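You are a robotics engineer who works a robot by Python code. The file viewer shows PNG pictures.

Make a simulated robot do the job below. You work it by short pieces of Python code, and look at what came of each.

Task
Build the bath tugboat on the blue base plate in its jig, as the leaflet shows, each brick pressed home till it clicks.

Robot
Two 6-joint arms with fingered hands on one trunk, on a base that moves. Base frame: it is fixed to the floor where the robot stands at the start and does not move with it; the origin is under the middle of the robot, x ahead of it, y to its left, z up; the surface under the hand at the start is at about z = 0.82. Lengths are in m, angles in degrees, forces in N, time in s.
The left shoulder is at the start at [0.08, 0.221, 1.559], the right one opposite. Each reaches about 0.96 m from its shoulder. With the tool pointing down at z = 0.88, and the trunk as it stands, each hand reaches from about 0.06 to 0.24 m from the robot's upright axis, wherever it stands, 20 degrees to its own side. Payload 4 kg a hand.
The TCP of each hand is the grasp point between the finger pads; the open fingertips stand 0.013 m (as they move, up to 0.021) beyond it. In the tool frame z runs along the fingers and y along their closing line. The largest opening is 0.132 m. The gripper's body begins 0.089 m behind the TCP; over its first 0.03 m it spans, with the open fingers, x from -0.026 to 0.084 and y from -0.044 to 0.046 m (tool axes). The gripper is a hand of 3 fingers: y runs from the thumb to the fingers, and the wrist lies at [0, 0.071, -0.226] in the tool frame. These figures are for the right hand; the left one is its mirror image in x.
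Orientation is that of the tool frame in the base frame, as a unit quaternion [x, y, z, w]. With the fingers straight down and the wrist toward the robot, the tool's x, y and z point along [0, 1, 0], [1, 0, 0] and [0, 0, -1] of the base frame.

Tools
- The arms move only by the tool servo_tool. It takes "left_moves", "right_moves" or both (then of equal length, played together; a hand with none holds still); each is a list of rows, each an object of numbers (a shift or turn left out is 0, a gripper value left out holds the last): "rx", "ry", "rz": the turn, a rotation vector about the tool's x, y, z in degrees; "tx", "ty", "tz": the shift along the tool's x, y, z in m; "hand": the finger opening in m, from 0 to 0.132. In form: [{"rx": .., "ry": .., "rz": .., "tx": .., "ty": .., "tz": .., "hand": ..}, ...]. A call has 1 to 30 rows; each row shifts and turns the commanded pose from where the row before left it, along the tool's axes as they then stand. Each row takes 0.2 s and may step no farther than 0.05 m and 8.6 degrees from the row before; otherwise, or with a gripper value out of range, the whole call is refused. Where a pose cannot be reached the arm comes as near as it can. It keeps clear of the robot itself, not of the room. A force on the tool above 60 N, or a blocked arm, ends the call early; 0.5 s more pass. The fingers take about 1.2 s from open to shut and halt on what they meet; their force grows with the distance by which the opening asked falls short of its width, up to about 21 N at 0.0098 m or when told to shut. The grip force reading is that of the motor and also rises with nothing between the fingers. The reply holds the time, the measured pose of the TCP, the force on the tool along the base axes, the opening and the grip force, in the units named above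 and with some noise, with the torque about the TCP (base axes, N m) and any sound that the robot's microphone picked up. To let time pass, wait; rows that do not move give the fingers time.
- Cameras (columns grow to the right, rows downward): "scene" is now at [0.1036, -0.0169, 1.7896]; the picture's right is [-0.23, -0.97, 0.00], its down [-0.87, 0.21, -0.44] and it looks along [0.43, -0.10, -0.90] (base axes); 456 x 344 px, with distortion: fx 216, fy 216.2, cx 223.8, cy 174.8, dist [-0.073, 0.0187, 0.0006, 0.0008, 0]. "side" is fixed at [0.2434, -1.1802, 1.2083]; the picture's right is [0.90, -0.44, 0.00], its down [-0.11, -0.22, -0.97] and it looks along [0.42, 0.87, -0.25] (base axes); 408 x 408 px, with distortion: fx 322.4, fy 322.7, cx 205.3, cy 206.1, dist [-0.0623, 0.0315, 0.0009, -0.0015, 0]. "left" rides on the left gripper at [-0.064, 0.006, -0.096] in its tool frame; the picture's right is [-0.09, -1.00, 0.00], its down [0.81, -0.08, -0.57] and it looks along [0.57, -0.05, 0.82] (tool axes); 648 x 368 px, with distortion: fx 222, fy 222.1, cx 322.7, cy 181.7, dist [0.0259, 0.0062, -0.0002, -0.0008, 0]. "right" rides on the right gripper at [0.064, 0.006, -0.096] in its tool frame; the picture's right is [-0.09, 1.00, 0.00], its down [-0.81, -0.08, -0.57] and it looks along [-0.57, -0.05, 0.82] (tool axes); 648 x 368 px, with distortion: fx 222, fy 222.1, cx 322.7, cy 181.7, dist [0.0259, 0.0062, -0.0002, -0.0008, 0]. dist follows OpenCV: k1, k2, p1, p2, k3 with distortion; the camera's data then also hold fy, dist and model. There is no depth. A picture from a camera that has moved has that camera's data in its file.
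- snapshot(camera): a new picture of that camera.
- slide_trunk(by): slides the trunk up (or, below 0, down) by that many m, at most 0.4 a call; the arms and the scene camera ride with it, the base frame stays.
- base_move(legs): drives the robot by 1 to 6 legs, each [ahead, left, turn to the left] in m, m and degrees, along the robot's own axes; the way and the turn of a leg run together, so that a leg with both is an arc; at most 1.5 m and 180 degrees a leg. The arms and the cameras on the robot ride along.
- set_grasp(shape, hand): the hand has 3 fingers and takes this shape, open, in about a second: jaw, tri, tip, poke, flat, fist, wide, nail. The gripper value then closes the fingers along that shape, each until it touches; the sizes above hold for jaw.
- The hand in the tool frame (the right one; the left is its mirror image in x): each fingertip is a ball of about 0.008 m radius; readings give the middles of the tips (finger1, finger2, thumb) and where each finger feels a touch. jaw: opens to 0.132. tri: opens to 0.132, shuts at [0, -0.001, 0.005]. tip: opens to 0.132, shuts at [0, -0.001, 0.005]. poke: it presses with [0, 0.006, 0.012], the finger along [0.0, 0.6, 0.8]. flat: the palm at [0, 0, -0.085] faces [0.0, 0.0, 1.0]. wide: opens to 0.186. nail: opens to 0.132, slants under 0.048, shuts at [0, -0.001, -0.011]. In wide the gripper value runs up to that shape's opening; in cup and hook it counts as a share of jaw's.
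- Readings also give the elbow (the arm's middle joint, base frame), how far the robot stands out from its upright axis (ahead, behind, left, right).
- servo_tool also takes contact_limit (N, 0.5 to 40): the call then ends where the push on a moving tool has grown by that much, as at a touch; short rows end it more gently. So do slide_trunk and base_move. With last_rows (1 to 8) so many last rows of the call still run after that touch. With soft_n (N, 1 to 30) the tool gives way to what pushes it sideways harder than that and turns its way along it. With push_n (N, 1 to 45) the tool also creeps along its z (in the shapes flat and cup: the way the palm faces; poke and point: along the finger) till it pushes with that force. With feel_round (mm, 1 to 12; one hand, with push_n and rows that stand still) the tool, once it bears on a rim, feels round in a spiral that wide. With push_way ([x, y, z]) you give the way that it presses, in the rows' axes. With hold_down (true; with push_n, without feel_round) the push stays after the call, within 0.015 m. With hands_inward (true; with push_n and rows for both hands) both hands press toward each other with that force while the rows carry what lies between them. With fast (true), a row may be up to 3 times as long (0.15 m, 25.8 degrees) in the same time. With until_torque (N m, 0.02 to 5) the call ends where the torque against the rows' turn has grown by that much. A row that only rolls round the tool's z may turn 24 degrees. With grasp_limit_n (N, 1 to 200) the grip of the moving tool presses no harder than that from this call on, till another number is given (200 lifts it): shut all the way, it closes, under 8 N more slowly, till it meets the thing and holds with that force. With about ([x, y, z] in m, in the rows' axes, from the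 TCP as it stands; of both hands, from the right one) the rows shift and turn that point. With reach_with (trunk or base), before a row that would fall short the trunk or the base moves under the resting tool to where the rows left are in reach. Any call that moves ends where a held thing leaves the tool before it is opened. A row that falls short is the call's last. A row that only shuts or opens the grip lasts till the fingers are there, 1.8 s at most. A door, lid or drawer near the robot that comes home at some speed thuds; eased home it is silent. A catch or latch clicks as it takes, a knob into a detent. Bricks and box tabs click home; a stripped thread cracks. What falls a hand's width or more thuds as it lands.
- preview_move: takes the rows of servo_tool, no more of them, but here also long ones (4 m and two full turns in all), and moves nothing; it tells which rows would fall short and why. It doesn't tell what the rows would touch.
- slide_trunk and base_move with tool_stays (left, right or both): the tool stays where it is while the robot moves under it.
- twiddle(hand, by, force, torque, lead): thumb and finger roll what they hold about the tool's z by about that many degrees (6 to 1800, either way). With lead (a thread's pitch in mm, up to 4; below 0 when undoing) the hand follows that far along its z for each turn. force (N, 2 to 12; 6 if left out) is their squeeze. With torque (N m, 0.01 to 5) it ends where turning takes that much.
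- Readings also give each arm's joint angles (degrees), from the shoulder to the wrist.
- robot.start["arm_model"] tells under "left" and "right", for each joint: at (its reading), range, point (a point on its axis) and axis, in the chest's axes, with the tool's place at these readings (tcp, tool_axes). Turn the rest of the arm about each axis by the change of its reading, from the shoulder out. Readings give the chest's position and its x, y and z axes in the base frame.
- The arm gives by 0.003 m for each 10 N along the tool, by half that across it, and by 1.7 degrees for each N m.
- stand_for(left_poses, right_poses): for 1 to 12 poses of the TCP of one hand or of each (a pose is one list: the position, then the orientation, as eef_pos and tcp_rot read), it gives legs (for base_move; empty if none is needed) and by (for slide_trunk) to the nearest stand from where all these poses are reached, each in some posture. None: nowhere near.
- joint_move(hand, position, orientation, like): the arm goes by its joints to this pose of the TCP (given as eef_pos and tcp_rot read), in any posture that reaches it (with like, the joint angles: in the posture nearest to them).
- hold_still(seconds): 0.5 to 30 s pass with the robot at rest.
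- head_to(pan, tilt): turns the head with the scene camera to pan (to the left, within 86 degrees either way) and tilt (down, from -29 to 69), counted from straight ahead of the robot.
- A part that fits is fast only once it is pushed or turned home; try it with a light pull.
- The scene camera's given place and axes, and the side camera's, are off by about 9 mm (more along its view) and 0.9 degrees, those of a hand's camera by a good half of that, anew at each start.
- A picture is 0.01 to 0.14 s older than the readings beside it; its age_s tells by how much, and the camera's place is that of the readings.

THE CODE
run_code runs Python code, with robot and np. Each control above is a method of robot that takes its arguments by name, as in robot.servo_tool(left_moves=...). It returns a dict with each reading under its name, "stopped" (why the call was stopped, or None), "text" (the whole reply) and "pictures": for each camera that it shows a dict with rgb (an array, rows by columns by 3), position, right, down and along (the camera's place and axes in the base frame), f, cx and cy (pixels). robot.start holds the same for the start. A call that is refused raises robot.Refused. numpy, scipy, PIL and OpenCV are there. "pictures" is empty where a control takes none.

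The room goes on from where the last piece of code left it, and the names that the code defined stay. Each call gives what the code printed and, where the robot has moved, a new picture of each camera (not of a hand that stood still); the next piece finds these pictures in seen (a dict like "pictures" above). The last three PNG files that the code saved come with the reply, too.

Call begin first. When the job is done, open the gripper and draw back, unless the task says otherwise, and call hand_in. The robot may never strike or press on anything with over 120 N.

Request:
begin()

```text
The code runs in /workdir/runs/start0.
time: 0.0
left_eef_pos: [0.6825, 0.0484, 1.1351]
left_tcp_rot: [0.707, 0.707, -0.001, -0.002]
left_force: [0.5, -0.8, 0.2]
left_torque: [0.01, -0.01, 0.01]
left_opening: 0.1319
left_grip_force: 0.0
left_shape: jaw
left_fingertips: [[-0.0115, 0.0741, 0.0048], [0.0119, 0.0735, 0.0044], [0.0005, -0.0748, 0.0042]]
left_joint angles: [-14.4, 73.9, 0.0, 0.6, 10.0, -113.4, 15.1]
left_elbow: [0.4394, 0.1265, 1.4911]
right_eef_pos: [0.5995, -0.2216, 0.9428]
right_tcp_rot: [0.706, 0.708, 0.0, 0.0]
right_force: [0.1, 1.0, 0.6]
right_torque: [0.01, 0.01, -0.04]
right_opening: 0.1321
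right_grip_force: 0.1
right_shape: jaw
right_fingertips: [[0.0117, 0.0736, 0.0057], [-0.0121, 0.0739, 0.0051], [-0.0002, -0.075, 0.0038]]
right_joint angles: [0.0, 38.6, 0.0, 37.6, 0.0, -116.1, 0.0]
right_elbow: [0.3422, -0.219, 1.2893]
trunk travel left (down, up): [-0.811, 0.029]
robot x, y, heading: [0.001, -0.0045, -0.2]
stands out: [0.816, 0.29, 0.307, 0.293]
chest position: [0.0063, -0.001, 1.558]
chest axes: [[1.0, 0.0, -0.004], [0.0, 1.0, 0.0005], [0.004, -0.0005, 1.0]]
head pan, tilt: [-13.5, 63.4]
at 0 s; pictures: scene, right, left, side
```

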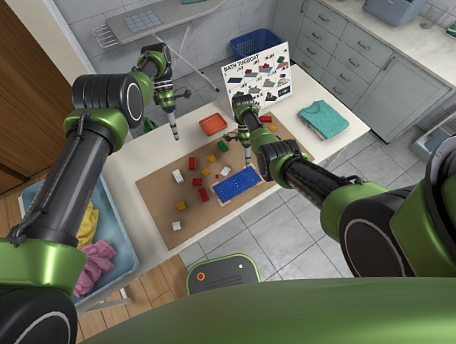

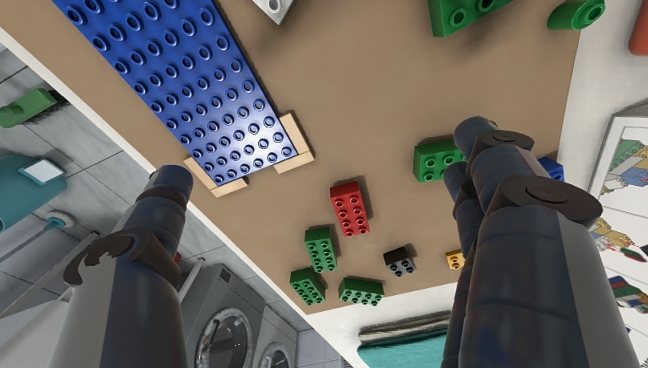

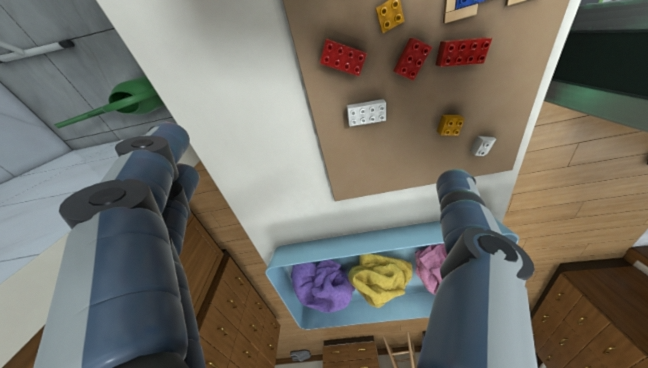

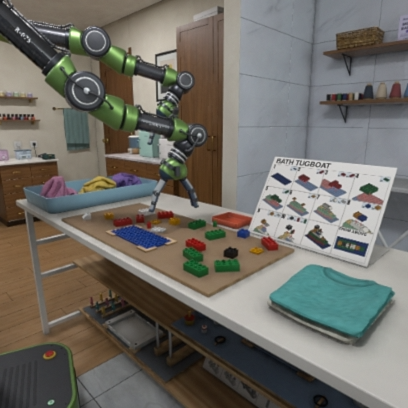

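```python
import numpy as np, cv2, json, os
from PIL import Image
from scipy.spatial.transform import Rotation as R
print(robot.start.keys())
print(robot.start['arm_model'])
for k,v in robot.start['pictures'].items():
    print(k,{a:(b if a!='rgb' else b.shape) for a,b in v.items()})
def up(img,f=3,name='a.png',box=None):
    if box: img=img[box[1]:box[3],box[0]:box[2]]
    Image.fromarray(cv2.resize(img,None,fx=f,fy=f,interpolation=cv2.INTER_CUBIC)).save(name)
P=robot.start['pictures']
up(P['scene']['rgb'],6,'a.png',(130,30,360,250))
up(P['side']['rgb'],8,'b.png',(240,140,408,280))
print([m for m in dir(robot) if not m.startswith('_')])
```

```text
dict_keys(['stopped', 'text', 'time', 'left_eef_pos', 'left_tcp_rot', 'left_force', 'left_torque', 'left_opening', 'left_grip_force', 'left_shape', 'left_fingertips', 'left_joint angles', 'left_elbow', 'right_eef_pos', 'right_tcp_rot', 'right_force', 'right_torque', 'right_opening', 'right_grip_force', 'right_shape', 'right_fingertips', 'right_joint angles', 'right_elbow', 'trunk travel left (down, up)', 'robot x, y, heading', 'stands out', 'chest position', 'chest axes', 'head pan, tilt', 'pictures', 'arm_model'])
{'left': {'at': [-14.39, 73.92, 0.0, 0.62, 9.98, -113.39, 15.12], 'range': [[-107.0, 107.0], [-66.0, 124.0], [0.0, 0.0], [2.0, 147.0], [-164.0, 164.0], [-115.0, 115.0], [-172.0, 172.0]], 'point': [[0.0734, 0.2217, 0.1039], [0.0738, 0.2216, 0.0003], [0.1786, 0.1948, -0.0304], [0.4333, 0.1295, -0.0656], [0.5259, 0.1057, -0.131], [0.7433, 0.05, -0.192], [0.6985, 0.05, -0.2458]], 'axis': [[-0.004, 0.0005, 1.0], [-0.2485, -0.9686, -0.0005], [0.0, 0.0, 0.0], [-0.2485, -0.9686, -0.0005], [-0.9346, 0.2397, 0.2627], [-0.2007, -0.9654, 0.1667], [0.6404, -0.0005, 0.768]], 'slides': [False, False, False, False, False, False,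 False], 'tcp': [0.6733, 0.0501, -0.4179], 'tool_axes': [[0.0003, 1.0, 0.0004], [1.0, -0.0003, 0.0031], [0.0031, 0.0004, -1.0]]}, 'right': {'at': [0.0, 38.59, 0.0, 37.63, 0.0, -116.06, 0.01], 'range': [[-107.0, 107.0], [-66.0, 124.0], [0.0, 0.0], [2.0, 147.0], [-164.0, 164.0], [-115.0, 115.0], [-172.0, 172.0]], 'point': [[0.0734, -0.22, 0.1042], [0.0738, -0.22, 0.0006], [0.1443, -0.2201, -0.0871], [0.3384, -0.2201, -0.2678], [0.4359, -0.2202, -0.3304], [0.662, -0.2202, -0.3849], [0.6174, -0.2202, -0.4388]], 'axis': [[0.004, -0.0005, -1.0], [0.0, -1.0, 0.0005], [0.0, 0.0, 0.0], [0.0, -1.0, 0.0005], [0.9721, -0.0001, -0.2344], [0.0001, -1.0, 0.0006], [-0.6376, -0.0005, -0.7703]], 'slides': [False, False, False, False, False, False, False], 'tcp': [0.5928, -0.2203, -0.611], 'tool_axes': [[0.0, 1.0, -0.0006], [1.0, 0.0, 0.0067], [0.0067, -0.0006, -1.0]]}}
scene {'position': array([ 0.1036, -0.0169,  1.7896]), 'right': array([-2.335e-01, -9.724e-01,  4.000e-04]), 'down': array([-0.8714,  0.209 , -0.4438]), 'along': array([ 0.4315, -0.104 , -0.8961]), 'f': 216.0, 'cx': 223.8, 'cy': 174.8, 'fy': 216.2, 'dist': array([-0.073 ,  0.0187,  0.0006,  0.0008,  0.    ]), 'model': 'radial', 'age_s': 0.103, 'rgb': (344, 456, 3)}
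right {'position': array([ 0.6063, -0.1584,  1.04  ]), 'right': array([ 9.957e-01, -9.240e-02, -7.000e-04]), 'down': array([-0.0752, -0.8153,  0.5742]), 'along': array([-0.0535, -0.5717, -0.8187]), 'f': 222.0, 'cx': 322.7, 'cy': 181.7, 'fy': 222.1, 'dist': array([ 0.0259,  0.0062, -0.0002, -0.0008,  0.    ]), 'model': 'radial', 'age_s': 0.075, 'rgb': (368, 648, 3)}
left {'position': array([ 0.6881, -0.0145,  1.2318]), 'right': array([-0.9956, -0.0929,  0.0053]), 'down': array([-0.0729,  0.8141,  0.576 ]), 'along': array([-0.0579,  0.5732, -0.8174]), 'f': 222.0, 'cx': 322.7, 'cy': 181.7, 'fy': 222.1, 'dist': array([ 0.0259,  0.0062, -0.0002, -0.0008,  0.    ]), 'model': 'radial', 'age_s': 0.106, 'rgb': (368, 648, 3)}
side {'position': array([ 0.2434, -1.1802,  1.2083]), 'right': array([ 0.8991, -0.4377,  0.    ]), 'down': array([-0.108 , -0.2218, -0.9691]), 'along': array([ 0.4242,  0.8713, -0.2467]), 'f': 322.4, 'cx': 205.3, 'cy': 206.1, 'fy': 322.7, 'dist': array([-0.0623,  0.0315,  0.0009, -0.0015,  0.    ]), 'model': 'radial', 'age_s': 0.074, 'rgb': (408, 408, 3)}
['Refused', 'start']
at 0 s; pictures: a.png, b.png
```

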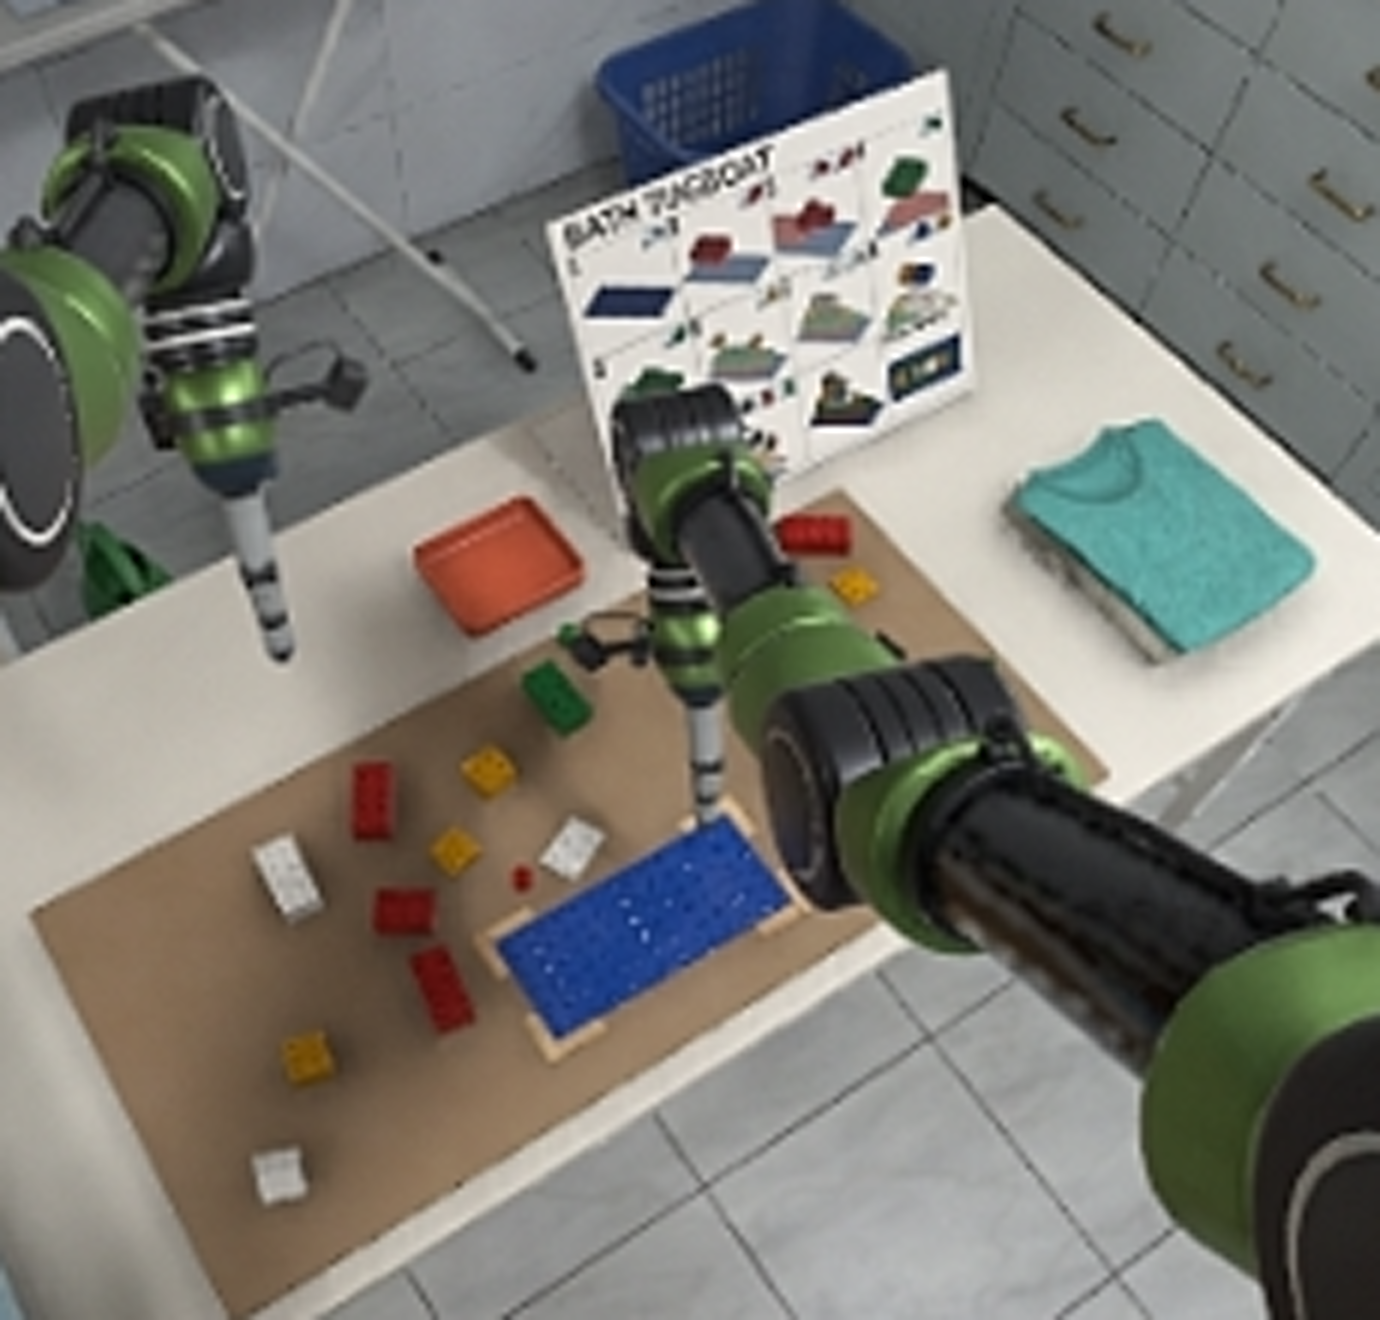

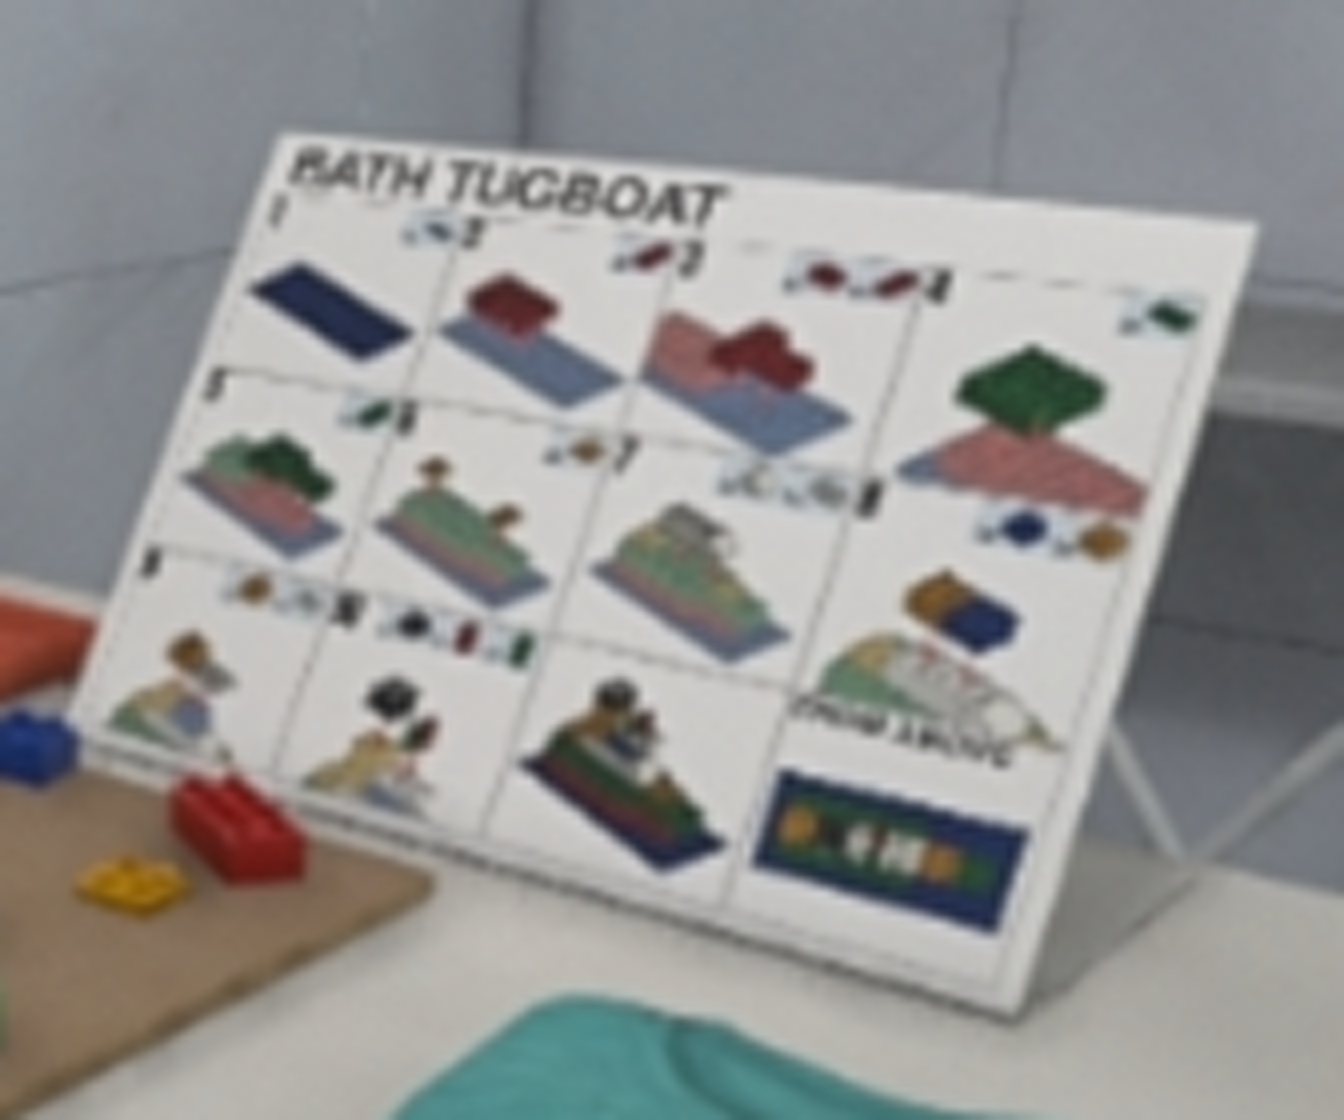

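```python
def Kd(p): return np.array([[p['f'],0,p['cx']],[0,p['fy'],p['cy']],[0,0,1.]]), np.array(p['dist'],float)
def Rc(p):
    M=np.array([p['right'],p['down'],p['along']],float).T
    u,s,vt=np.linalg.svd(M); return u@vt
def ray(p,uv):
    K,d=Kd(p)
    n=cv2.undistortPoints(np.array(uv,float).reshape(-1,1,2),K,d).reshape(-1,2)
    v=np.c_[n,np.ones(len(n))]@Rc(p).T
    return v/np.linalg.norm(v,axis=1,keepdims=True)
def onz(p,uv,z):
    v=ray(p,uv); o=np.array(p['position'])
    return o+v*((z-o[2])/v[:,2])[:,None]
def proj(p,X):
    K,d=Kd(p); X=np.array(X,float).reshape(-1,3)
    c=(X-p['position'])@Rc(p)
    return cv2.projectPoints(c,np.zeros(3),np.zeros(3),K,d)[0].reshape(-1,2)
def tri(obs):
    A=np.zeros((3,3));b=np.zeros(3)
    for p,uv in obs:
        v=ray(p,uv)[0];M=np.eye(3)-np.outer(v,v);A+=M;b+=M@np.array(p['position'])
    return np.linalg.solve(A,b)
np.set_printoptions(precision=4,suppress=True,linewidth=150)
sc=lambda x,y:(130+(x+.5)/6-.5,30+(y+.5)/6-.5)
sd=lambda x,y:(240+(x+.5)/8-.5,140+(y+.5)/8-.5)
print(tri([(P['scene'],sc(547,222)),(P['side'],sd(280,132))]))
print(tri([(P['scene'],sc(945,70)),(P['side'],sd(1258,222))]))
print(tri([(P['scene'],sc(975,392)),(P['side'],sd(1018,1015))]))
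print(onz(P['scene'],[sc(495,945),sc(560,1038),sc(795,905),sc(725,812)],0.825))
print(onz(P['scene'],[sc(35,915),sc(835,490),sc(1108,775),sc(235,1319)],0.82))
```

```text
[ 1.0022 -0.2165  1.0988]
[ 1.1318 -0.6117  1.0976]
[ 0.9897 -0.6586  0.8396]
[[ 0.5167 -0.0581  0.825 ]
 [ 0.4278 -0.0909  0.825 ]
 [ 0.494  -0.3052  0.825 ]
 [ 0.5911 -0.2741  0.825 ]]
[[ 0.6341  0.3089  0.82  ]
 [ 0.9169 -0.4865  0.82  ]
 [ 0.5511 -0.6147  0.82  ]
 [ 0.2762  0.1863  0.82  ]]
at 0 s; pictures: none, as the robot has not moved
```

```python
from scipy.optimize import least_squares
AM=robot.start['arm_model']
S={'last':robot.start}
LOG=[]
def upd(r):
    S['last']=r; return r
def chest(r=None):
    r=r or S['last']
    M=np.array(r['chest axes']).T; u,s,vt=np.linalg.svd(M)
    return np.array(r['chest position']),u@vt
IDX=[0,1,3,4,5,6]
def fk(h,q,ch=None,pts=False):
    m=AM[h]; Rm=np.eye(3); t=np.zeros(3); PP=[]
    for i in IDX:
        a=np.array(m['axis'][i]);a=a/np.linalg.norm(a);p=np.array(m['point'][i])
        PP.append(Rm@p+t)
        Ri=R.from_rotvec(a*np.radians(q[i]-m['at'][i])).as_matrix()
        t=t+Rm@(p-Ri@p); Rm=Rm@Ri
    T=np.array(m['tool_axes']).T;u,s,vt=np.linalg.svd(T);T=u@vt
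    cp,cR=ch if ch is not None else chest()
    if pts: return np.array([cp+cR@p for p in PP])
    return cp+cR@(Rm@np.array(m['tcp'])+t), cR@Rm@T
def ik(h,p,Rt,q0=None,ch=None,lim=True):
    m=AM[h]; q0=np.array(S['last'][h+'_joint angles'] if q0 is None else q0,float)
    rg=np.array(m['range'])[IDX]
    ch=ch if ch is not None else chest()
    def f(x):
        q=np.zeros(7);q[IDX]=x;a,b=fk(h,q,ch)
        return np.r_[(a-p)*1000,R.from_matrix(b@Rt.T).as_rotvec()*200]
    if lim: s=least_squares(f,np.clip(q0[IDX],rg[:,0]+.01,rg[:,1]-.01),bounds=(rg[:,0],rg[:,1]),max_nfev=60)
    else: s=least_squares(f,q0[IDX],max_nfev=60)
    q=np.zeros(7);q[IDX]=s.x
    return q,np.linalg.norm(s.fun)
def pose(h,r=None):
    r=r or S['last']
    return np.array(r[h+'_eef_pos'],float),R.from_quat(r[h+'_tcp_rot']).as_matrix()
def Rdown(yaw):
    # yaw = heading of tool y (thumb->fingers) in base frame, degrees
    a=np.radians(yaw); y=np.array([np.cos(a),np.sin(a),0]); z=np.array([0,0,-1.])
    return np.array([np.cross(y,z),y,z]).T
for h in ['left','right']:
    print(fk(h,robot.start[h+'_joint angles'])[0],pose(h)[0])
for dz in [0,-0.1,-0.2,-0.3]:
    ch=(chest()[0]+[0,0,dz],chest()[1])
    q=np.array(robot.start['right_joint angles'])
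    print('dz',dz)
    for sg in (1,-1):
        q=np.array(robot.start['right_joint angles'])
        for yaw in range(0,sg*271,sg*30):
            q,e=ik('right',np.array([0.51,-0.18,0.86]),Rdown(yaw),q,ch,lim=False)
            print(yaw,q.round(0),round(e,1))
```

```text
[0.6776 0.0492 1.1371] [0.6825 0.0484 1.1351]
[ 0.5964 -0.221   0.9445] [ 0.5995 -0.2216  0.9428]
dz 0
0 [  -5.   25.    0.   46.    3. -111.    5.] 0.0
30 [  -9.   24.    0.   48.  -14. -109.  -21.] 0.0
60 [ -12.   19.    0.   55.  -29. -102.  -47.] 0.0
90 [-15.  13.   0.  64. -38. -89. -70.] 0.0
120 [-15.   6.   0.  72. -41. -71. -95.] 0.0
150 [ -12.    1.    0.   78.  -33.  -52. -124.] 0.0
180 [  -7.   -1.    0.   81.   -6.  -40. -170.] 0.0
210 [  -1.    0.    0.   80.   26.  -47. -221.] 0.0
240 [   3.    4.    0.   75.   39.  -64. -256.] 0.0
270 [   4.   10.    0.   67.   40.  -83. -281.] 0.0
0 [  -5.   25.    0.   46.    3. -111.    5.] 0.0
-30 [  -1.   22.    0.   50.   20. -107.   31.] 0.0
-60 [  2.  17.   0.  58.  33. -98.  55.] 0.0
-90 [  4.  10.   0.  67.  40. -83.  79.] 0.0
-120 [  3.   4.   0.  75.  39. -64. 104.] 0.0
-150 [ -1.   0.   0.  80.  26. -47. 139.] 0.0
-180 [ -7.  -1.   0.  81.  -6. -40. 190.] 0.0
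-210 [-12.   1.   0.  78. -33. -52. 236.] 0.0
-240 [-15.   6.   0.  72. -41. -71. 265.] 0.0
-270 [-15.  13.   0.  64. -38. -89. 290.] 0.0
dz -0.1
0 [  -5.   19.    0.   72.    4. -131.    6.] 0.0
30 [  -9.   18.    0.   73.  -17. -128.  -27.] 0.0
60 [ -12.   15.    0.   78.  -33. -118.  -57.] 0.0
90 [ -15.   10.    0.   85.  -40. -103.  -82.] 0.0
120 [ -15.    4.    0.   92.  -38.  -85. -106.] 0.0
150 [ -12.   -1.    0.   98.  -28.  -67. -134.] 0.0
180 [  -7.   -3.    0.  100.   -5.  -57. -172.] 0.0
210 [  -1.   -2.    0.   99.   21.  -62. -213.] 0.0
240 [   3.    2.    0.   94.   36.  -78. -245.] 0.0
270 [   4.    8.    0.   88.   40.  -97. -270.] 0.0
0 [  -5.   19.    0.   72.    4. -131.    6.] 0.0
-30 [  -1.   17.    0.   75.   24. -125.   39.] 0.0
-60 [   2.   13.    0.   81.   36. -113.   66.] 0.0
-90 [  4.   8.   0.  88.  40. -97.  90.] 0.0
-120 [  3.   2.   0.  94.  36. -78. 115.] 0.0
-150 [ -1.  -2.   0.  99.  21. -62. 147.] 0.0
-180 [ -7.  -3.   0. 100.  -5. -57. 188.] 0.0
-210 [-12.  -1.   0.  98. -28. -67. 226.] 0.0
-240 [-15.   4.   0.  92. -38. -85. 254.] 0.0
-270 [ -15.   10.    0.   85.  -40. -103.  278.] 0.0
dz -0.2
0 [  -5.   20.    0.   87.    6. -147.    8.] 0.0
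30 [  -9.   19.    0.   89.  -23. -144.  -35.] 0.0
60 [ -12.   16.    0.   93.  -39. -131.  -68.] 0.0
90 [ -15.   11.    0.  100.  -43. -115.  -93.] 0.0
120 [ -15.    6.    0.  107.  -39.  -98. -116.] 0.0
150 [ -12.    1.    0.  112.  -26.  -82. -142.] 0.0
180 [  -7.   -1.    0.  114.   -4.  -74. -174.] 0.0
210 [  -1.    0.    0.  113.   19.  -78. -207.] 0.0
240 [   3.    4.    0.  109.   35.  -92. -235.] 0.0
270 [   4.    9.    0.  102.   43. -109. -259.] 0.0
0 [  -5.   20.    0.   87.    6. -147.    8.] 0.0
-30 [  -1.   18.    0.   90.   31. -140.   49.] 0.0
-60 [   2.   15.    0.   95.   42. -126.   78.] 0.0
-90 [   4.    9.    0.  102.   43. -109.  101.] 0.0
-120 [  3.   4.   0. 109.  35. -92. 125.] 0.0
-150 [ -1.   0.   0. 113.  19. -78. 153.] 0.0
-180 [ -7.  -1.   0. 114.  -4. -74. 186.] 0.0
-210 [-12.   1.   0. 112. -26. -82. 218.] 0.0
-240 [-15.   6.   0. 107. -39. -98. 244.] 0.0
-270 [ -15.   11.    0.  100.  -43. -115.  267.] 0.0
dz -0.3
0 [  -5.   25.    0.   97.   10. -162.   13.] 0.0
30 [  -9.   24.    0.   99.  -36. -157.  -50.] 0.0
60 [ -12.   22.    0.  103.  -51. -142.  -84.] 0.0
90 [ -15.   17.    0.  110.  -50. -126. -107.] 0.0
120 [ -15.   12.    0.  117.  -41. -110. -127.] 0.0
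150 [ -12.    8.    0.  122.  -26.  -98. -149.] 0.0
180 [  -7.    6.    0.  125.   -4.  -91. -175.] 0.0
210 [  -1.    7.    0.  124.   18.  -94. -202.] 0.0
240 [   3.   11.    0.  119.   36. -105. -225.] 0.0
270 [   4.   16.    0.  112.   48. -120. -246.] 0.0
0 [  -5.   25.    0.   97.   10. -162.   13.] 0.0
-30 [  -1.   24.    0.  100.   44. -152.   65.] 0.0
-60 [   2.   20.    0.  105.   52. -136.   93.] 0.0
-90 [   4.   16.    0.  112.   48. -120.  114.] 0.0
-120 [   3.   11.    0.  119.   36. -105.  135.] 0.0
-150 [ -1.   7.   0. 124.  18. -94. 158.] 0.0
-180 [ -7.   6.   0. 125.  -4. -91. 185.] 0.0
-210 [-12.   8.   0. 122. -26. -98. 211.] 0.0
-240 [ -15.   12.    0.  117.  -41. -110.  233.] 0.0
-270 [ -15.   17.    0.  110.  -50. -126.  253.] 0.0
at 0 s; pictures: none, as the robot has not moved
```

```python
from scipy.spatial.transform import Slerp
CAM={}
for h in ['left','right']:
    p,Rt=pose(h,robot.start); c=P[h]
    CAM[h]=(Rt.T@(c['position']-p),Rt.T@Rc(c))
    print(h,CAM[h])
def mkrows(p0,R0,p1,R1,step=0.035,ang=7.5,n=None):
    rv=R.from_matrix(R0.T@R1).as_rotvec()
    n=n or max(1,int(np.ceil(max(np.linalg.norm(p1-p0)/step,np.degrees(np.linalg.norm(rv))/ang))))
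    rows=[];Rk=R0.copy();d=(p1-p0)/n;dr=np.degrees(rv/n)
    for k in range(n):
        t=Rk.T@d
        rows.append(dict(tx=float(t[0]),ty=float(t[1]),tz=float(t[2]),rx=float(dr[0]),ry=float(dr[1]),rz=float(dr[2])))
        Rk=Rk@R.from_rotvec(rv/n).as_matrix()
    return rows
def servo(h,rows,**kw):
    r=upd(robot.servo_tool(**{h+'_moves':rows},**kw)); return r
def brief(h,r=None):
    r=r or S['last'];p,Rt=pose(h,r)
    yaw=np.degrees(np.arctan2(Rt[1,1],Rt[0,1]))
    s=f"t={r['time']} {h} p={p} yaw={yaw:.1f} z={Rt[:,2].round(3)} F={r[h+'_force']} T={r[h+'_torque']} open={r[h+'_opening']} gf={r[h+'_grip_force']} stop={r['stopped']}"
    ex=[k for k in r if k not in robot.start and k!='pictures']
    for k in ex: s+=f" | {k}: {r[k]}"
    print(s)
def pathq(h,wps,n=8,verbose=True):
    p0,R0=pose(h);q=np.array(S['last'][h+'_joint angles']);worst=0
    for p1,R1 in wps:
        rv=R.from_matrix(R0.T@R1).as_rotvec()
        for k in range(1,n+1):
            q,e=ik(h,p0+(p1-p0)*k/n,R0@R.from_rotvec(rv*k/n).as_matrix(),q);worst=max(worst,e)
        if verbose: print(q.round(0),round(worst,1),'minz',fk(h,q,pts=True)[:,2].min().round(3))
        p0,R0=p1,R1
    return worst
def goto(h,p1,R1=None,step=0.035,ang=7.5,hand=None,fine=0,tol=0.0006,**kw):
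    p0,R0=pose(h); p1=np.array(p1,float)
    if R1 is None:R1=R0
    rows=mkrows(p0,R0,p1,R1,step,ang)
    if hand is not None: rows[0]['hand']=float(hand)
    while rows:
        r=servo(h,rows[:30],**kw);rows=rows[30:]
        if r['stopped']: print('STOP',r['stopped']); return r
    for i in range(fine):
        p0,R0=pose(h)
        if np.linalg.norm(p1-p0)<tol and np.degrees(R.from_matrix(R0.T@R1).magnitude())<0.3:break
        r=servo(h,mkrows(p0,R0,p1,R1,step,ang)+[{}])
    return r
def snap(c):
    r=robot.snapshot(camera=c); return r['pictures'][c]
def campose(h,cpos,along,right):
    along=np.array(along,float);along/=np.linalg.norm(along)
    right=np.array(right,float);right-=along*(right@along);right/=np.linalg.norm(right)
    C=np.array([right,np.cross(along,right),along]).T
    Rt=C@CAM[h][1].T
    return np.array(cpos)-Rt@CAM[h][0],Rt
LTL=np.array([1.0022,-0.2165,1.0988]);LTR=np.array([1.1318,-0.6117,1.0976]);LBR=np.array([0.9897,-0.6586,0.8396])
lu=(LTR-LTL)/np.linalg.norm(LTR-LTL);lv=(LBR-LTR);lv-=lu*(lv@lu);lv/=np.linalg.norm(lv);ln=-np.cross(lu,lv)
print(lu,lv,ln)
Lc=(LTL+LBR)/2
pv,Rv=campose('right',Lc+ln*0.28+[0,0,0.02],-ln+[0,0,-0.2],lu);print(pv,Rv)
p0,R0=pose('right')
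pathq('right',[(p0+[0.03,-0.05,0.1],Rdown(-40)),(pv,Rv)])
```

```text
left (array([-0.0628,  0.0052, -0.0968]), array([[-0.0929,  0.815 ,  0.572 ],
       [-0.9957, -0.0753, -0.0544],
       [-0.0012, -0.5746,  0.8184]]))
right (array([ 0.0632,  0.007 , -0.0972]), array([[-0.0952, -0.815 , -0.5715],
       [ 0.9955, -0.0775, -0.0552],
       [ 0.0007, -0.5742,  0.8187]]))
[ 0.3116 -0.9502 -0.0029] [-0.4775 -0.154  -0.865 ] [-0.8215 -0.2709  0.5017]
[ 0.8535 -0.4836  1.0595] [[ 0.0373  0.3156  0.9482]
 [ 0.1097 -0.9444  0.31  ]
 [ 0.9933  0.0924 -0.0699]]
[   9.   55.    0.   20.   21. -115.   34.] 28.1 minz 1.202
[ 31.  51.   0.  12.  81. -70. -24.] 91.3 minz 1.139
at 0 s; pictures: none, as the robot has not moved
```

```python
rs=[upd(robot.hold_still(seconds=0.5)) for i in range(5)]
for r in rs: print(r['right_eef_pos'],r['right_tcp_rot'],r['chest position'],r['robot x, y, heading'],r['right_joint angles'],r['right_force'])
print(rs[-1]['text'])
up(P['scene']['rgb'],5,'a.png',(120,180,400,320))
up(P['side']['rgb'],4,'b.png',(0,190,300,408))
print(onz(P['scene'],[(190,270),(240,254),(256,272)],0.3))
print(onz(P['scene'],[(140,275),(250,203),(370,138),(298,65),(110,153)],0.82))
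```

```text
[0.5996, -0.2217, 0.9432] [0.706, 0.708, 0.0, 0.0] [0.0063, -0.001, 1.558] [0.001, -0.0045, -0.2] [0.0, 38.6, 0.0, 37.6, 0.0, -116.1, 0.0] [0.4, 0.8, -0.1]
[0.5996, -0.2217, 0.9433] [0.706, 0.708, 0.001, -0.001] [0.0063, -0.001, 1.558] [0.001, -0.0045, -0.2] [0.0, 38.7, 0.0, 37.6, 0.0, -116.1, 0.0] [-0.4, 0.2, 0.6]
[0.5996, -0.2217, 0.9433] [0.706, 0.708, 0.001, -0.001] [0.0063, -0.001, 1.558] [0.001, -0.0045, -0.2] [0.0, 38.7, 0.0, 37.6, 0.0, -116.1, 0.0] [-0.3, 0.3, -0.5]
[0.5996, -0.2217, 0.9432] [0.706, 0.708, 0.001, -0.001] [0.0063, -0.001, 1.558] [0.001, -0.0045, -0.2] [0.0, 38.7, 0.0, 37.6, 0.0, -116.1, 0.0] [-0.7, 0.4, -0.5]
[0.5996, -0.2217, 0.9432] [0.706, 0.708, 0.001, -0.001] [0.0063, -0.001, 1.558] [0.001, -0.0045, -0.2] [0.0, 38.7, 0.0, 37.6, 0.0, -116.1, 0.0] [0.2, -0.7, 0.5]
time: 2.5
left_eef_pos: [0.6828, 0.048, 1.1355]
left_tcp_rot: [0.707, 0.707, -0.002, -0.003]
left_force: [-0.6, 0.1, 0.4]
left_mean force: [-0.12, 0.05, 0.0]
left_torque: [-0.01, 0.0, -0.01]
left_opening: 0.1319
left_grip_force: 0.1
left_shape: jaw
left_fingertips: [[-0.0115, 0.0741, 0.0048], [0.0119, 0.0735, 0.0044], [0.0005, -0.0748, 0.0042]]
left_joint angles: [-14.4, 73.4, 0.0, 1.8, 10.0, -114.1, 15.3]
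left_elbow: [0.4373, 0.1295, 1.4888]
right_eef_pos: [0.5996, -0.2217, 0.9432]
right_tcp_rot: [0.706, 0.708, 0.001, -0.001]
right_force: [0.2, -0.7, 0.5]
right_mean force: [-0.44, -0.11, 0.03]
right_torque: [-0.04, 0.01, 0.05]
right_opening: 0.1321
right_grip_force: 0.1
right_shape: jaw
right_fingertips: [[0.0117, 0.0736, 0.0057], [-0.0121, 0.0739, 0.0051], [-0.0002, -0.075, 0.0038]]
right_joint angles: [0.0, 38.7, 0.0, 37.6, 0.0, -116.1, 0.0]
right_elbow: [0.3456, -0.2222, 1.2904]
trunk travel left (down, up): [-0.811, 0.029]
robot x, y, heading: [0.001, -0.0045, -0.2]
stands out: [0.816, 0.29, 0.307, 0.293]
chest position: [0.0063, -0.001, 1.558]
chest axes: [[1.0, 0.0, -0.004], [0.0, 1.0, 0.0005], [0.004, -0.0005, 1.0]]
head pan, tilt: [-13.5, 63.4]
[[ 0.2113  0.1793  0.3   ]
 [ 0.2324 -0.1577  0.3   ]
 [ 0.1016 -0.2279  0.3   ]]
[[ 0.2002  0.3183  0.82  ]
 [ 0.3976 -0.2149  0.82  ]
 [ 0.6038 -0.9896  0.82  ]
 [ 1.2766 -0.8278  0.82  ]
 [ 0.8413  0.4369  0.82  ]]
at 3 s; pictures: scene, side, a.png, b.png
```

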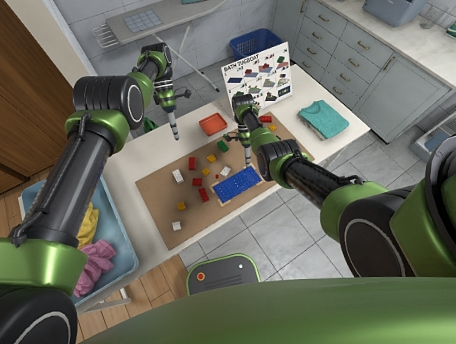

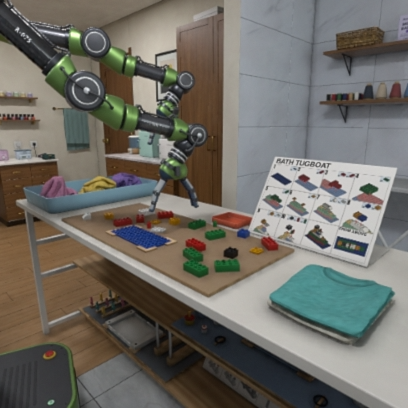

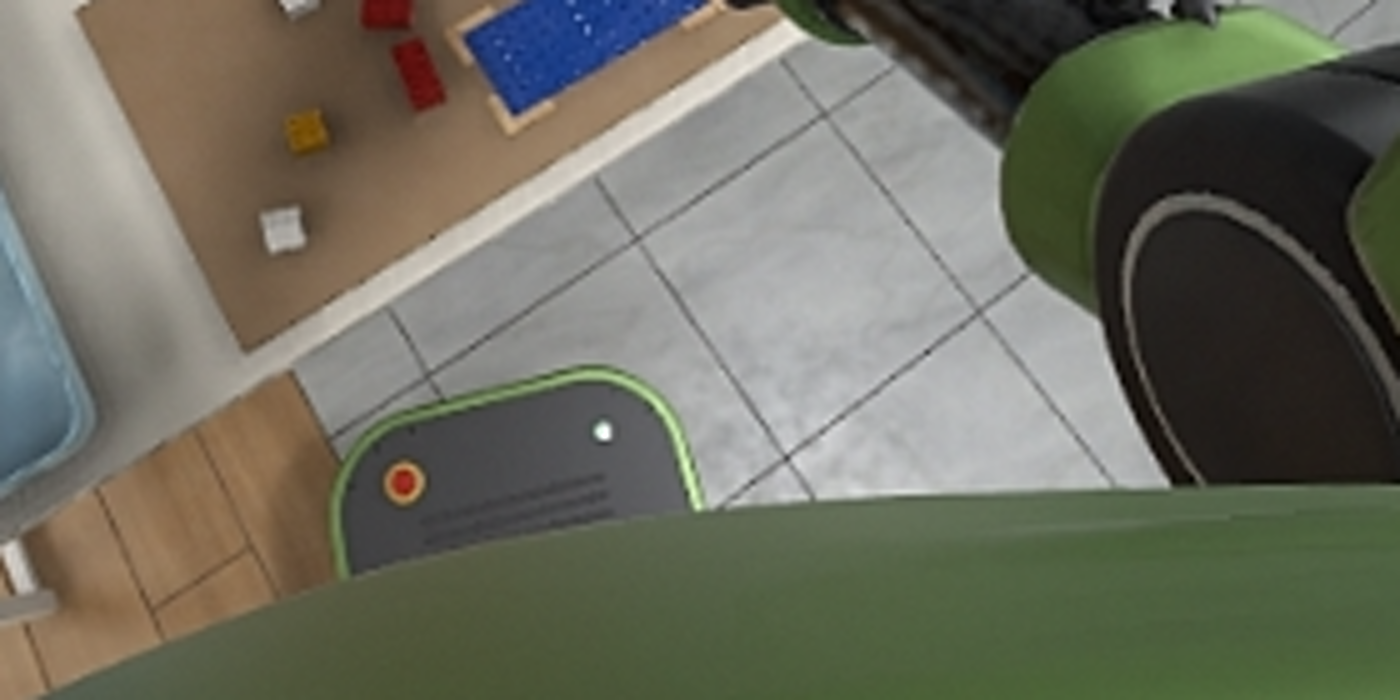

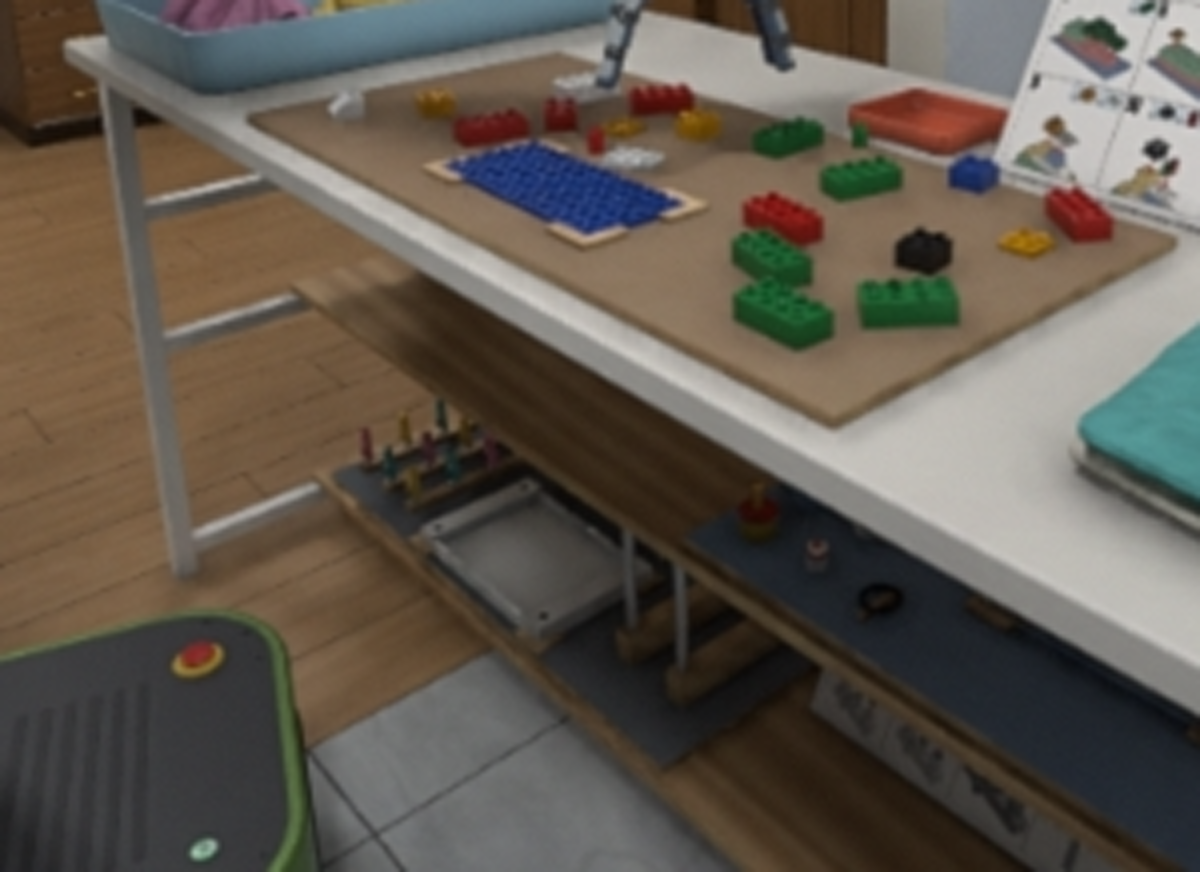

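```python
p0,R0=pose('right')
_,Rh=campose('right',[0,0,0],[1,0,-1.2],[0,-1,0]);print(Rh)
wp=[(np.array([0.55,-0.24,0.97]),Rdown(-45)@R.from_rotvec([0,0,0]).as_matrix()),(np.array([0.62,-0.25,1.10]),Rh)]
w=pathq('right',wp)
```

```text
[[ 0.2602  0.0242  0.9652]
 [ 0.0952 -0.9955 -0.0007]
 [ 0.9608  0.092  -0.2614]]
[   7.   22.    0.   68.   27. -115.   46.] 29.9 minz 1.126
[ 17.  -7.   0. 100.  71. -61.  19.] 29.9 minz 1.147
at 3 s; pictures: none, as the robot has not moved
```

```python
wp=[(np.array([0.63,-0.25,1.10]),Rh)]
w=pathq('right',wp)
if w<3:
    goto('right',*wp[0]); brief('right')
```

```text
[ 17.  -5.   0.  99.  70. -60.  19.] 13.1 minz 1.147
at 3 s; pictures: none, as the robot has not moved
```

```python
R1=R.from_rotvec([0,-np.radians(35),0]).as_matrix()@Rdown(-10)
wp=[(np.array([0.62,-0.23,1.0]),R1),(np.array([0.63,-0.25,1.10]),Rh)]
w=pathq('right',wp)
p0,R0=pose('right')
rows=mkrows(p0,R0,*wp[0])+mkrows(*wp[0],*wp[1])
print(len(rows),robot.preview_move(right_moves=rows)['text'])
```

```text
[   3.   14.    0.   87.    6. -105.    7.] 8.3 minz 1.155
[ 17.  -5.   0.  99.  70. -60.  19.] 8.3 minz 1.147
17 right hand would fall short: row 1, 2, 3 (row 1: joint 5 at its end (1 is at the shoulder); short by 0.012 m and 7.0 degrees; another posture of the arm reaches the last pose; with reach_with the robot looks for a place from which the rows are in reach)
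right fingertips at the last pose, as now bent (base frame): [[0.638, -0.321, 1.118], [0.632, -0.324, 1.095], [0.631, -0.174, 1.093]]
at 3 s; pictures: scene, side
```

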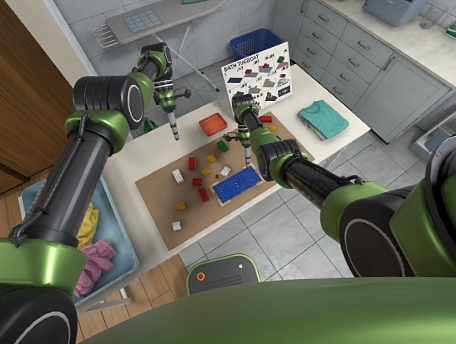

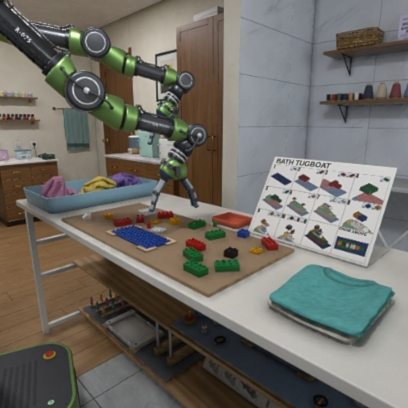

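```python
wp=[(np.array([0.70,-0.23,1.01]),R1),(np.array([0.63,-0.25,1.10]),Rh)]
w=pathq('right',wp)
for a,b in wp:
    goto('right',a,b);brief('right')
print(S['last']['right_joint angles'])
```

```text
[   2.   27.    0.   68.    6. -100.    7.] 0.4 minz 1.165
[ 17.  -5.   0.  99.  70. -60.  19.] 0.4 minz 1.147
t=4.9 right p=[ 0.6985 -0.2291  1.0106] yaw=-12.0 z=[ 0.572 -0.008 -0.82 ] F=[-0.8, 0.4, 0.2] T=[-0.04, 0.01, 0.03] open=0.1321 gf=0.1 stop=None | right joints allow a turn about the tool's z of: [160.0, -170.0]
t=7.8 right p=[ 0.6311 -0.2484  1.1004] yaw=-88.4 z=[ 0.966  0.004 -0.26 ] F=[0.2, -0.8, -0.4] T=[-0.01, 0.0, 0.01] open=0.1321 gf=0.1 stop=None | right joints allow a turn about the tool's z of: [90.0, -250.0]
[16.7, -5.6, 0.0, 99.3, 71.0, -60.6, 18.8]
at 8 s; pictures: scene, right, side
```

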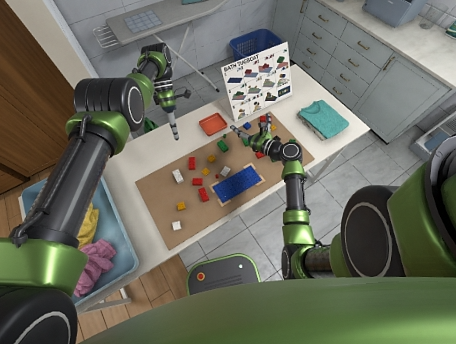

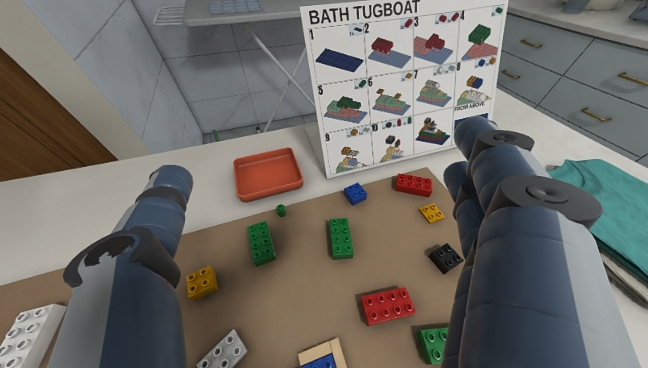

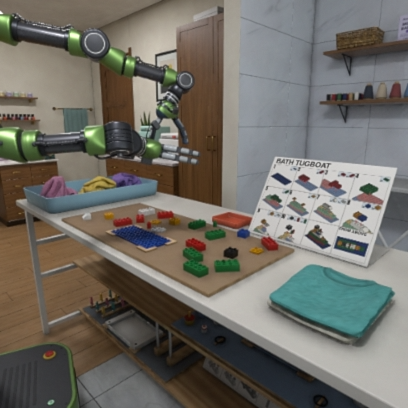

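```python
r=upd(robot.base_move(legs=[[0,0,18.5],[0,-0.38,0]]));print(r['text'])
```

```text
time: 11.9
left_eef_pos: [0.7515, -0.1005, 1.1358]
left_tcp_rot: [0.586, 0.81, -0.002, -0.004]
left_force: [-0.8, -0.5, -0.4]
left_torque: [-0.01, -0.03, -0.02]
left_opening: 0.1319
left_grip_force: 0.1
left_shape: jaw
left_fingertips: [[-0.0115, 0.0741, 0.0048], [0.0119, 0.0735, 0.0044], [0.0005, -0.0748, 0.0042]]
left_joint angles: [-14.4, 72.8, 0.0, 2.9, 10.1, -114.7, 15.3]
left_elbow: [0.4938, -0.0989, 1.4812]
right_eef_pos: [0.7962, -0.3996, 1.0997]
right_tcp_rot: [0.777, 0.161, 0.605, -0.07]
right_force: [0.0, -1.1, -0.3]
right_torque: [0.0, -0.02, 0.01]
right_opening: 0.1321
right_grip_force: 0.0
right_shape: jaw
right_fingertips: [[0.0117, 0.0736, 0.0057], [-0.0121, 0.0739, 0.0051], [-0.0002, -0.075, 0.0038]]
right_joint angles: [16.5, -5.7, 0.0, 99.3, 70.9, -60.1, 18.8]
right_elbow: [0.2627, -0.5448, 1.1816]
trunk travel left (down, up): [-0.811, 0.029]
robot x, y, heading: [0.1177, -0.3573, 18.4]
stands out: [0.815, 0.29, 0.305, 0.385]
chest position: [0.1237, -0.3594, 1.5578]
chest axes: [[0.9495, 0.3136, -0.003], [-0.3136, 0.9495, 0.0017], [0.0034, -0.0007, 1.0]]
head pan, tilt: [-13.5, 63.4]
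at 12 s; pictures: scene, right, left, side
```

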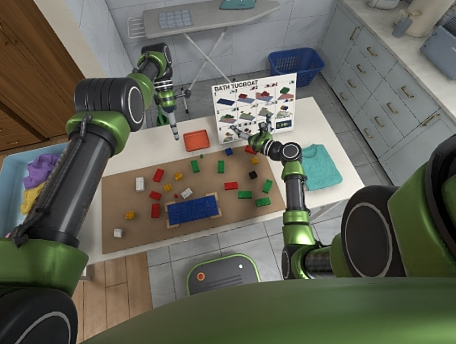

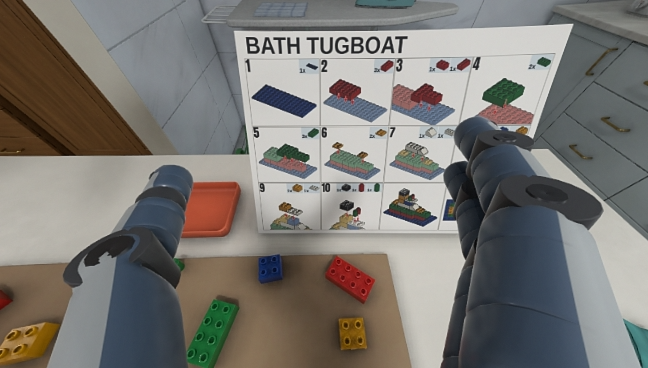

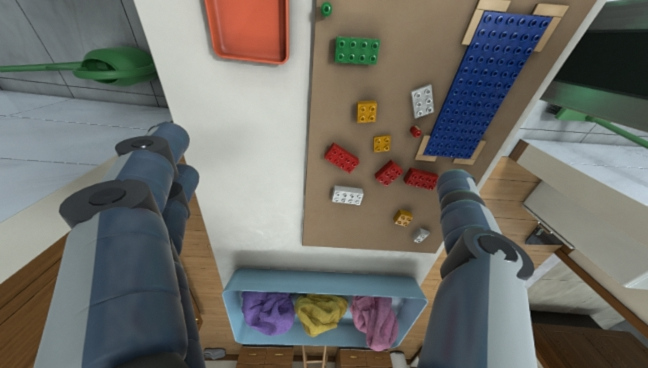

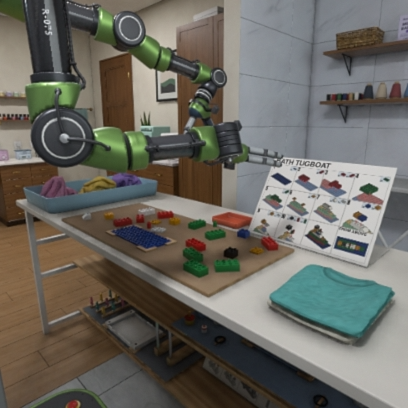

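```python
c1=seen['right']
LBL=LTL+(LBR-LTR)
print(proj(c1,[LTL,LTR,LBL,LBR]))
print(onz(c1,[(259,233)],0.825))
print(tri([(c1,(234,31)),(P['side'],sd(280,132)),(P['scene'],sc(547,222))]),tri([(c1,(574,24)),(P['side'],sd(1258,222)),(P['scene'],sc(945,70))]))
r=upd(robot.slide_trunk(by=-0.15,tool_stays='right'));brief('right');brief('left');print(r['right_joint angles'],r['chest position'])
```

```text
[[232.2263  20.8012]
 [579.4071  13.4329]
 [258.7363 229.5566]
 [504.3448 229.6706]]
[[ 0.8606 -0.2597  0.825 ]]
[ 1.0019 -0.2167  1.0951] [ 1.1315 -0.6126  1.0942]
t=14.7 right p=[ 0.7962 -0.3983  1.1001] yaw=-70.3 z=[ 0.917  0.303 -0.259] F=[0.0, -0.3, 0.4] T=[0.02, 0.02, 0.01] open=0.1321 gf=0.0 stop=None
t=14.7 left p=[ 0.7496 -0.099   0.985 ] yaw=18.4 z=[-0.007  0.    -1.   ] F=[-0.8, -0.7, -0.8] T=[0.02, 0.0, -0.03] open=0.1319 gf=0.1 stop=None
[16.6, -1.7, 0.0, 120.5, 60.1, -70.7, 44.0] [0.1239, -0.3582, 1.4099]
at 15 s; pictures: scene, left, side
```

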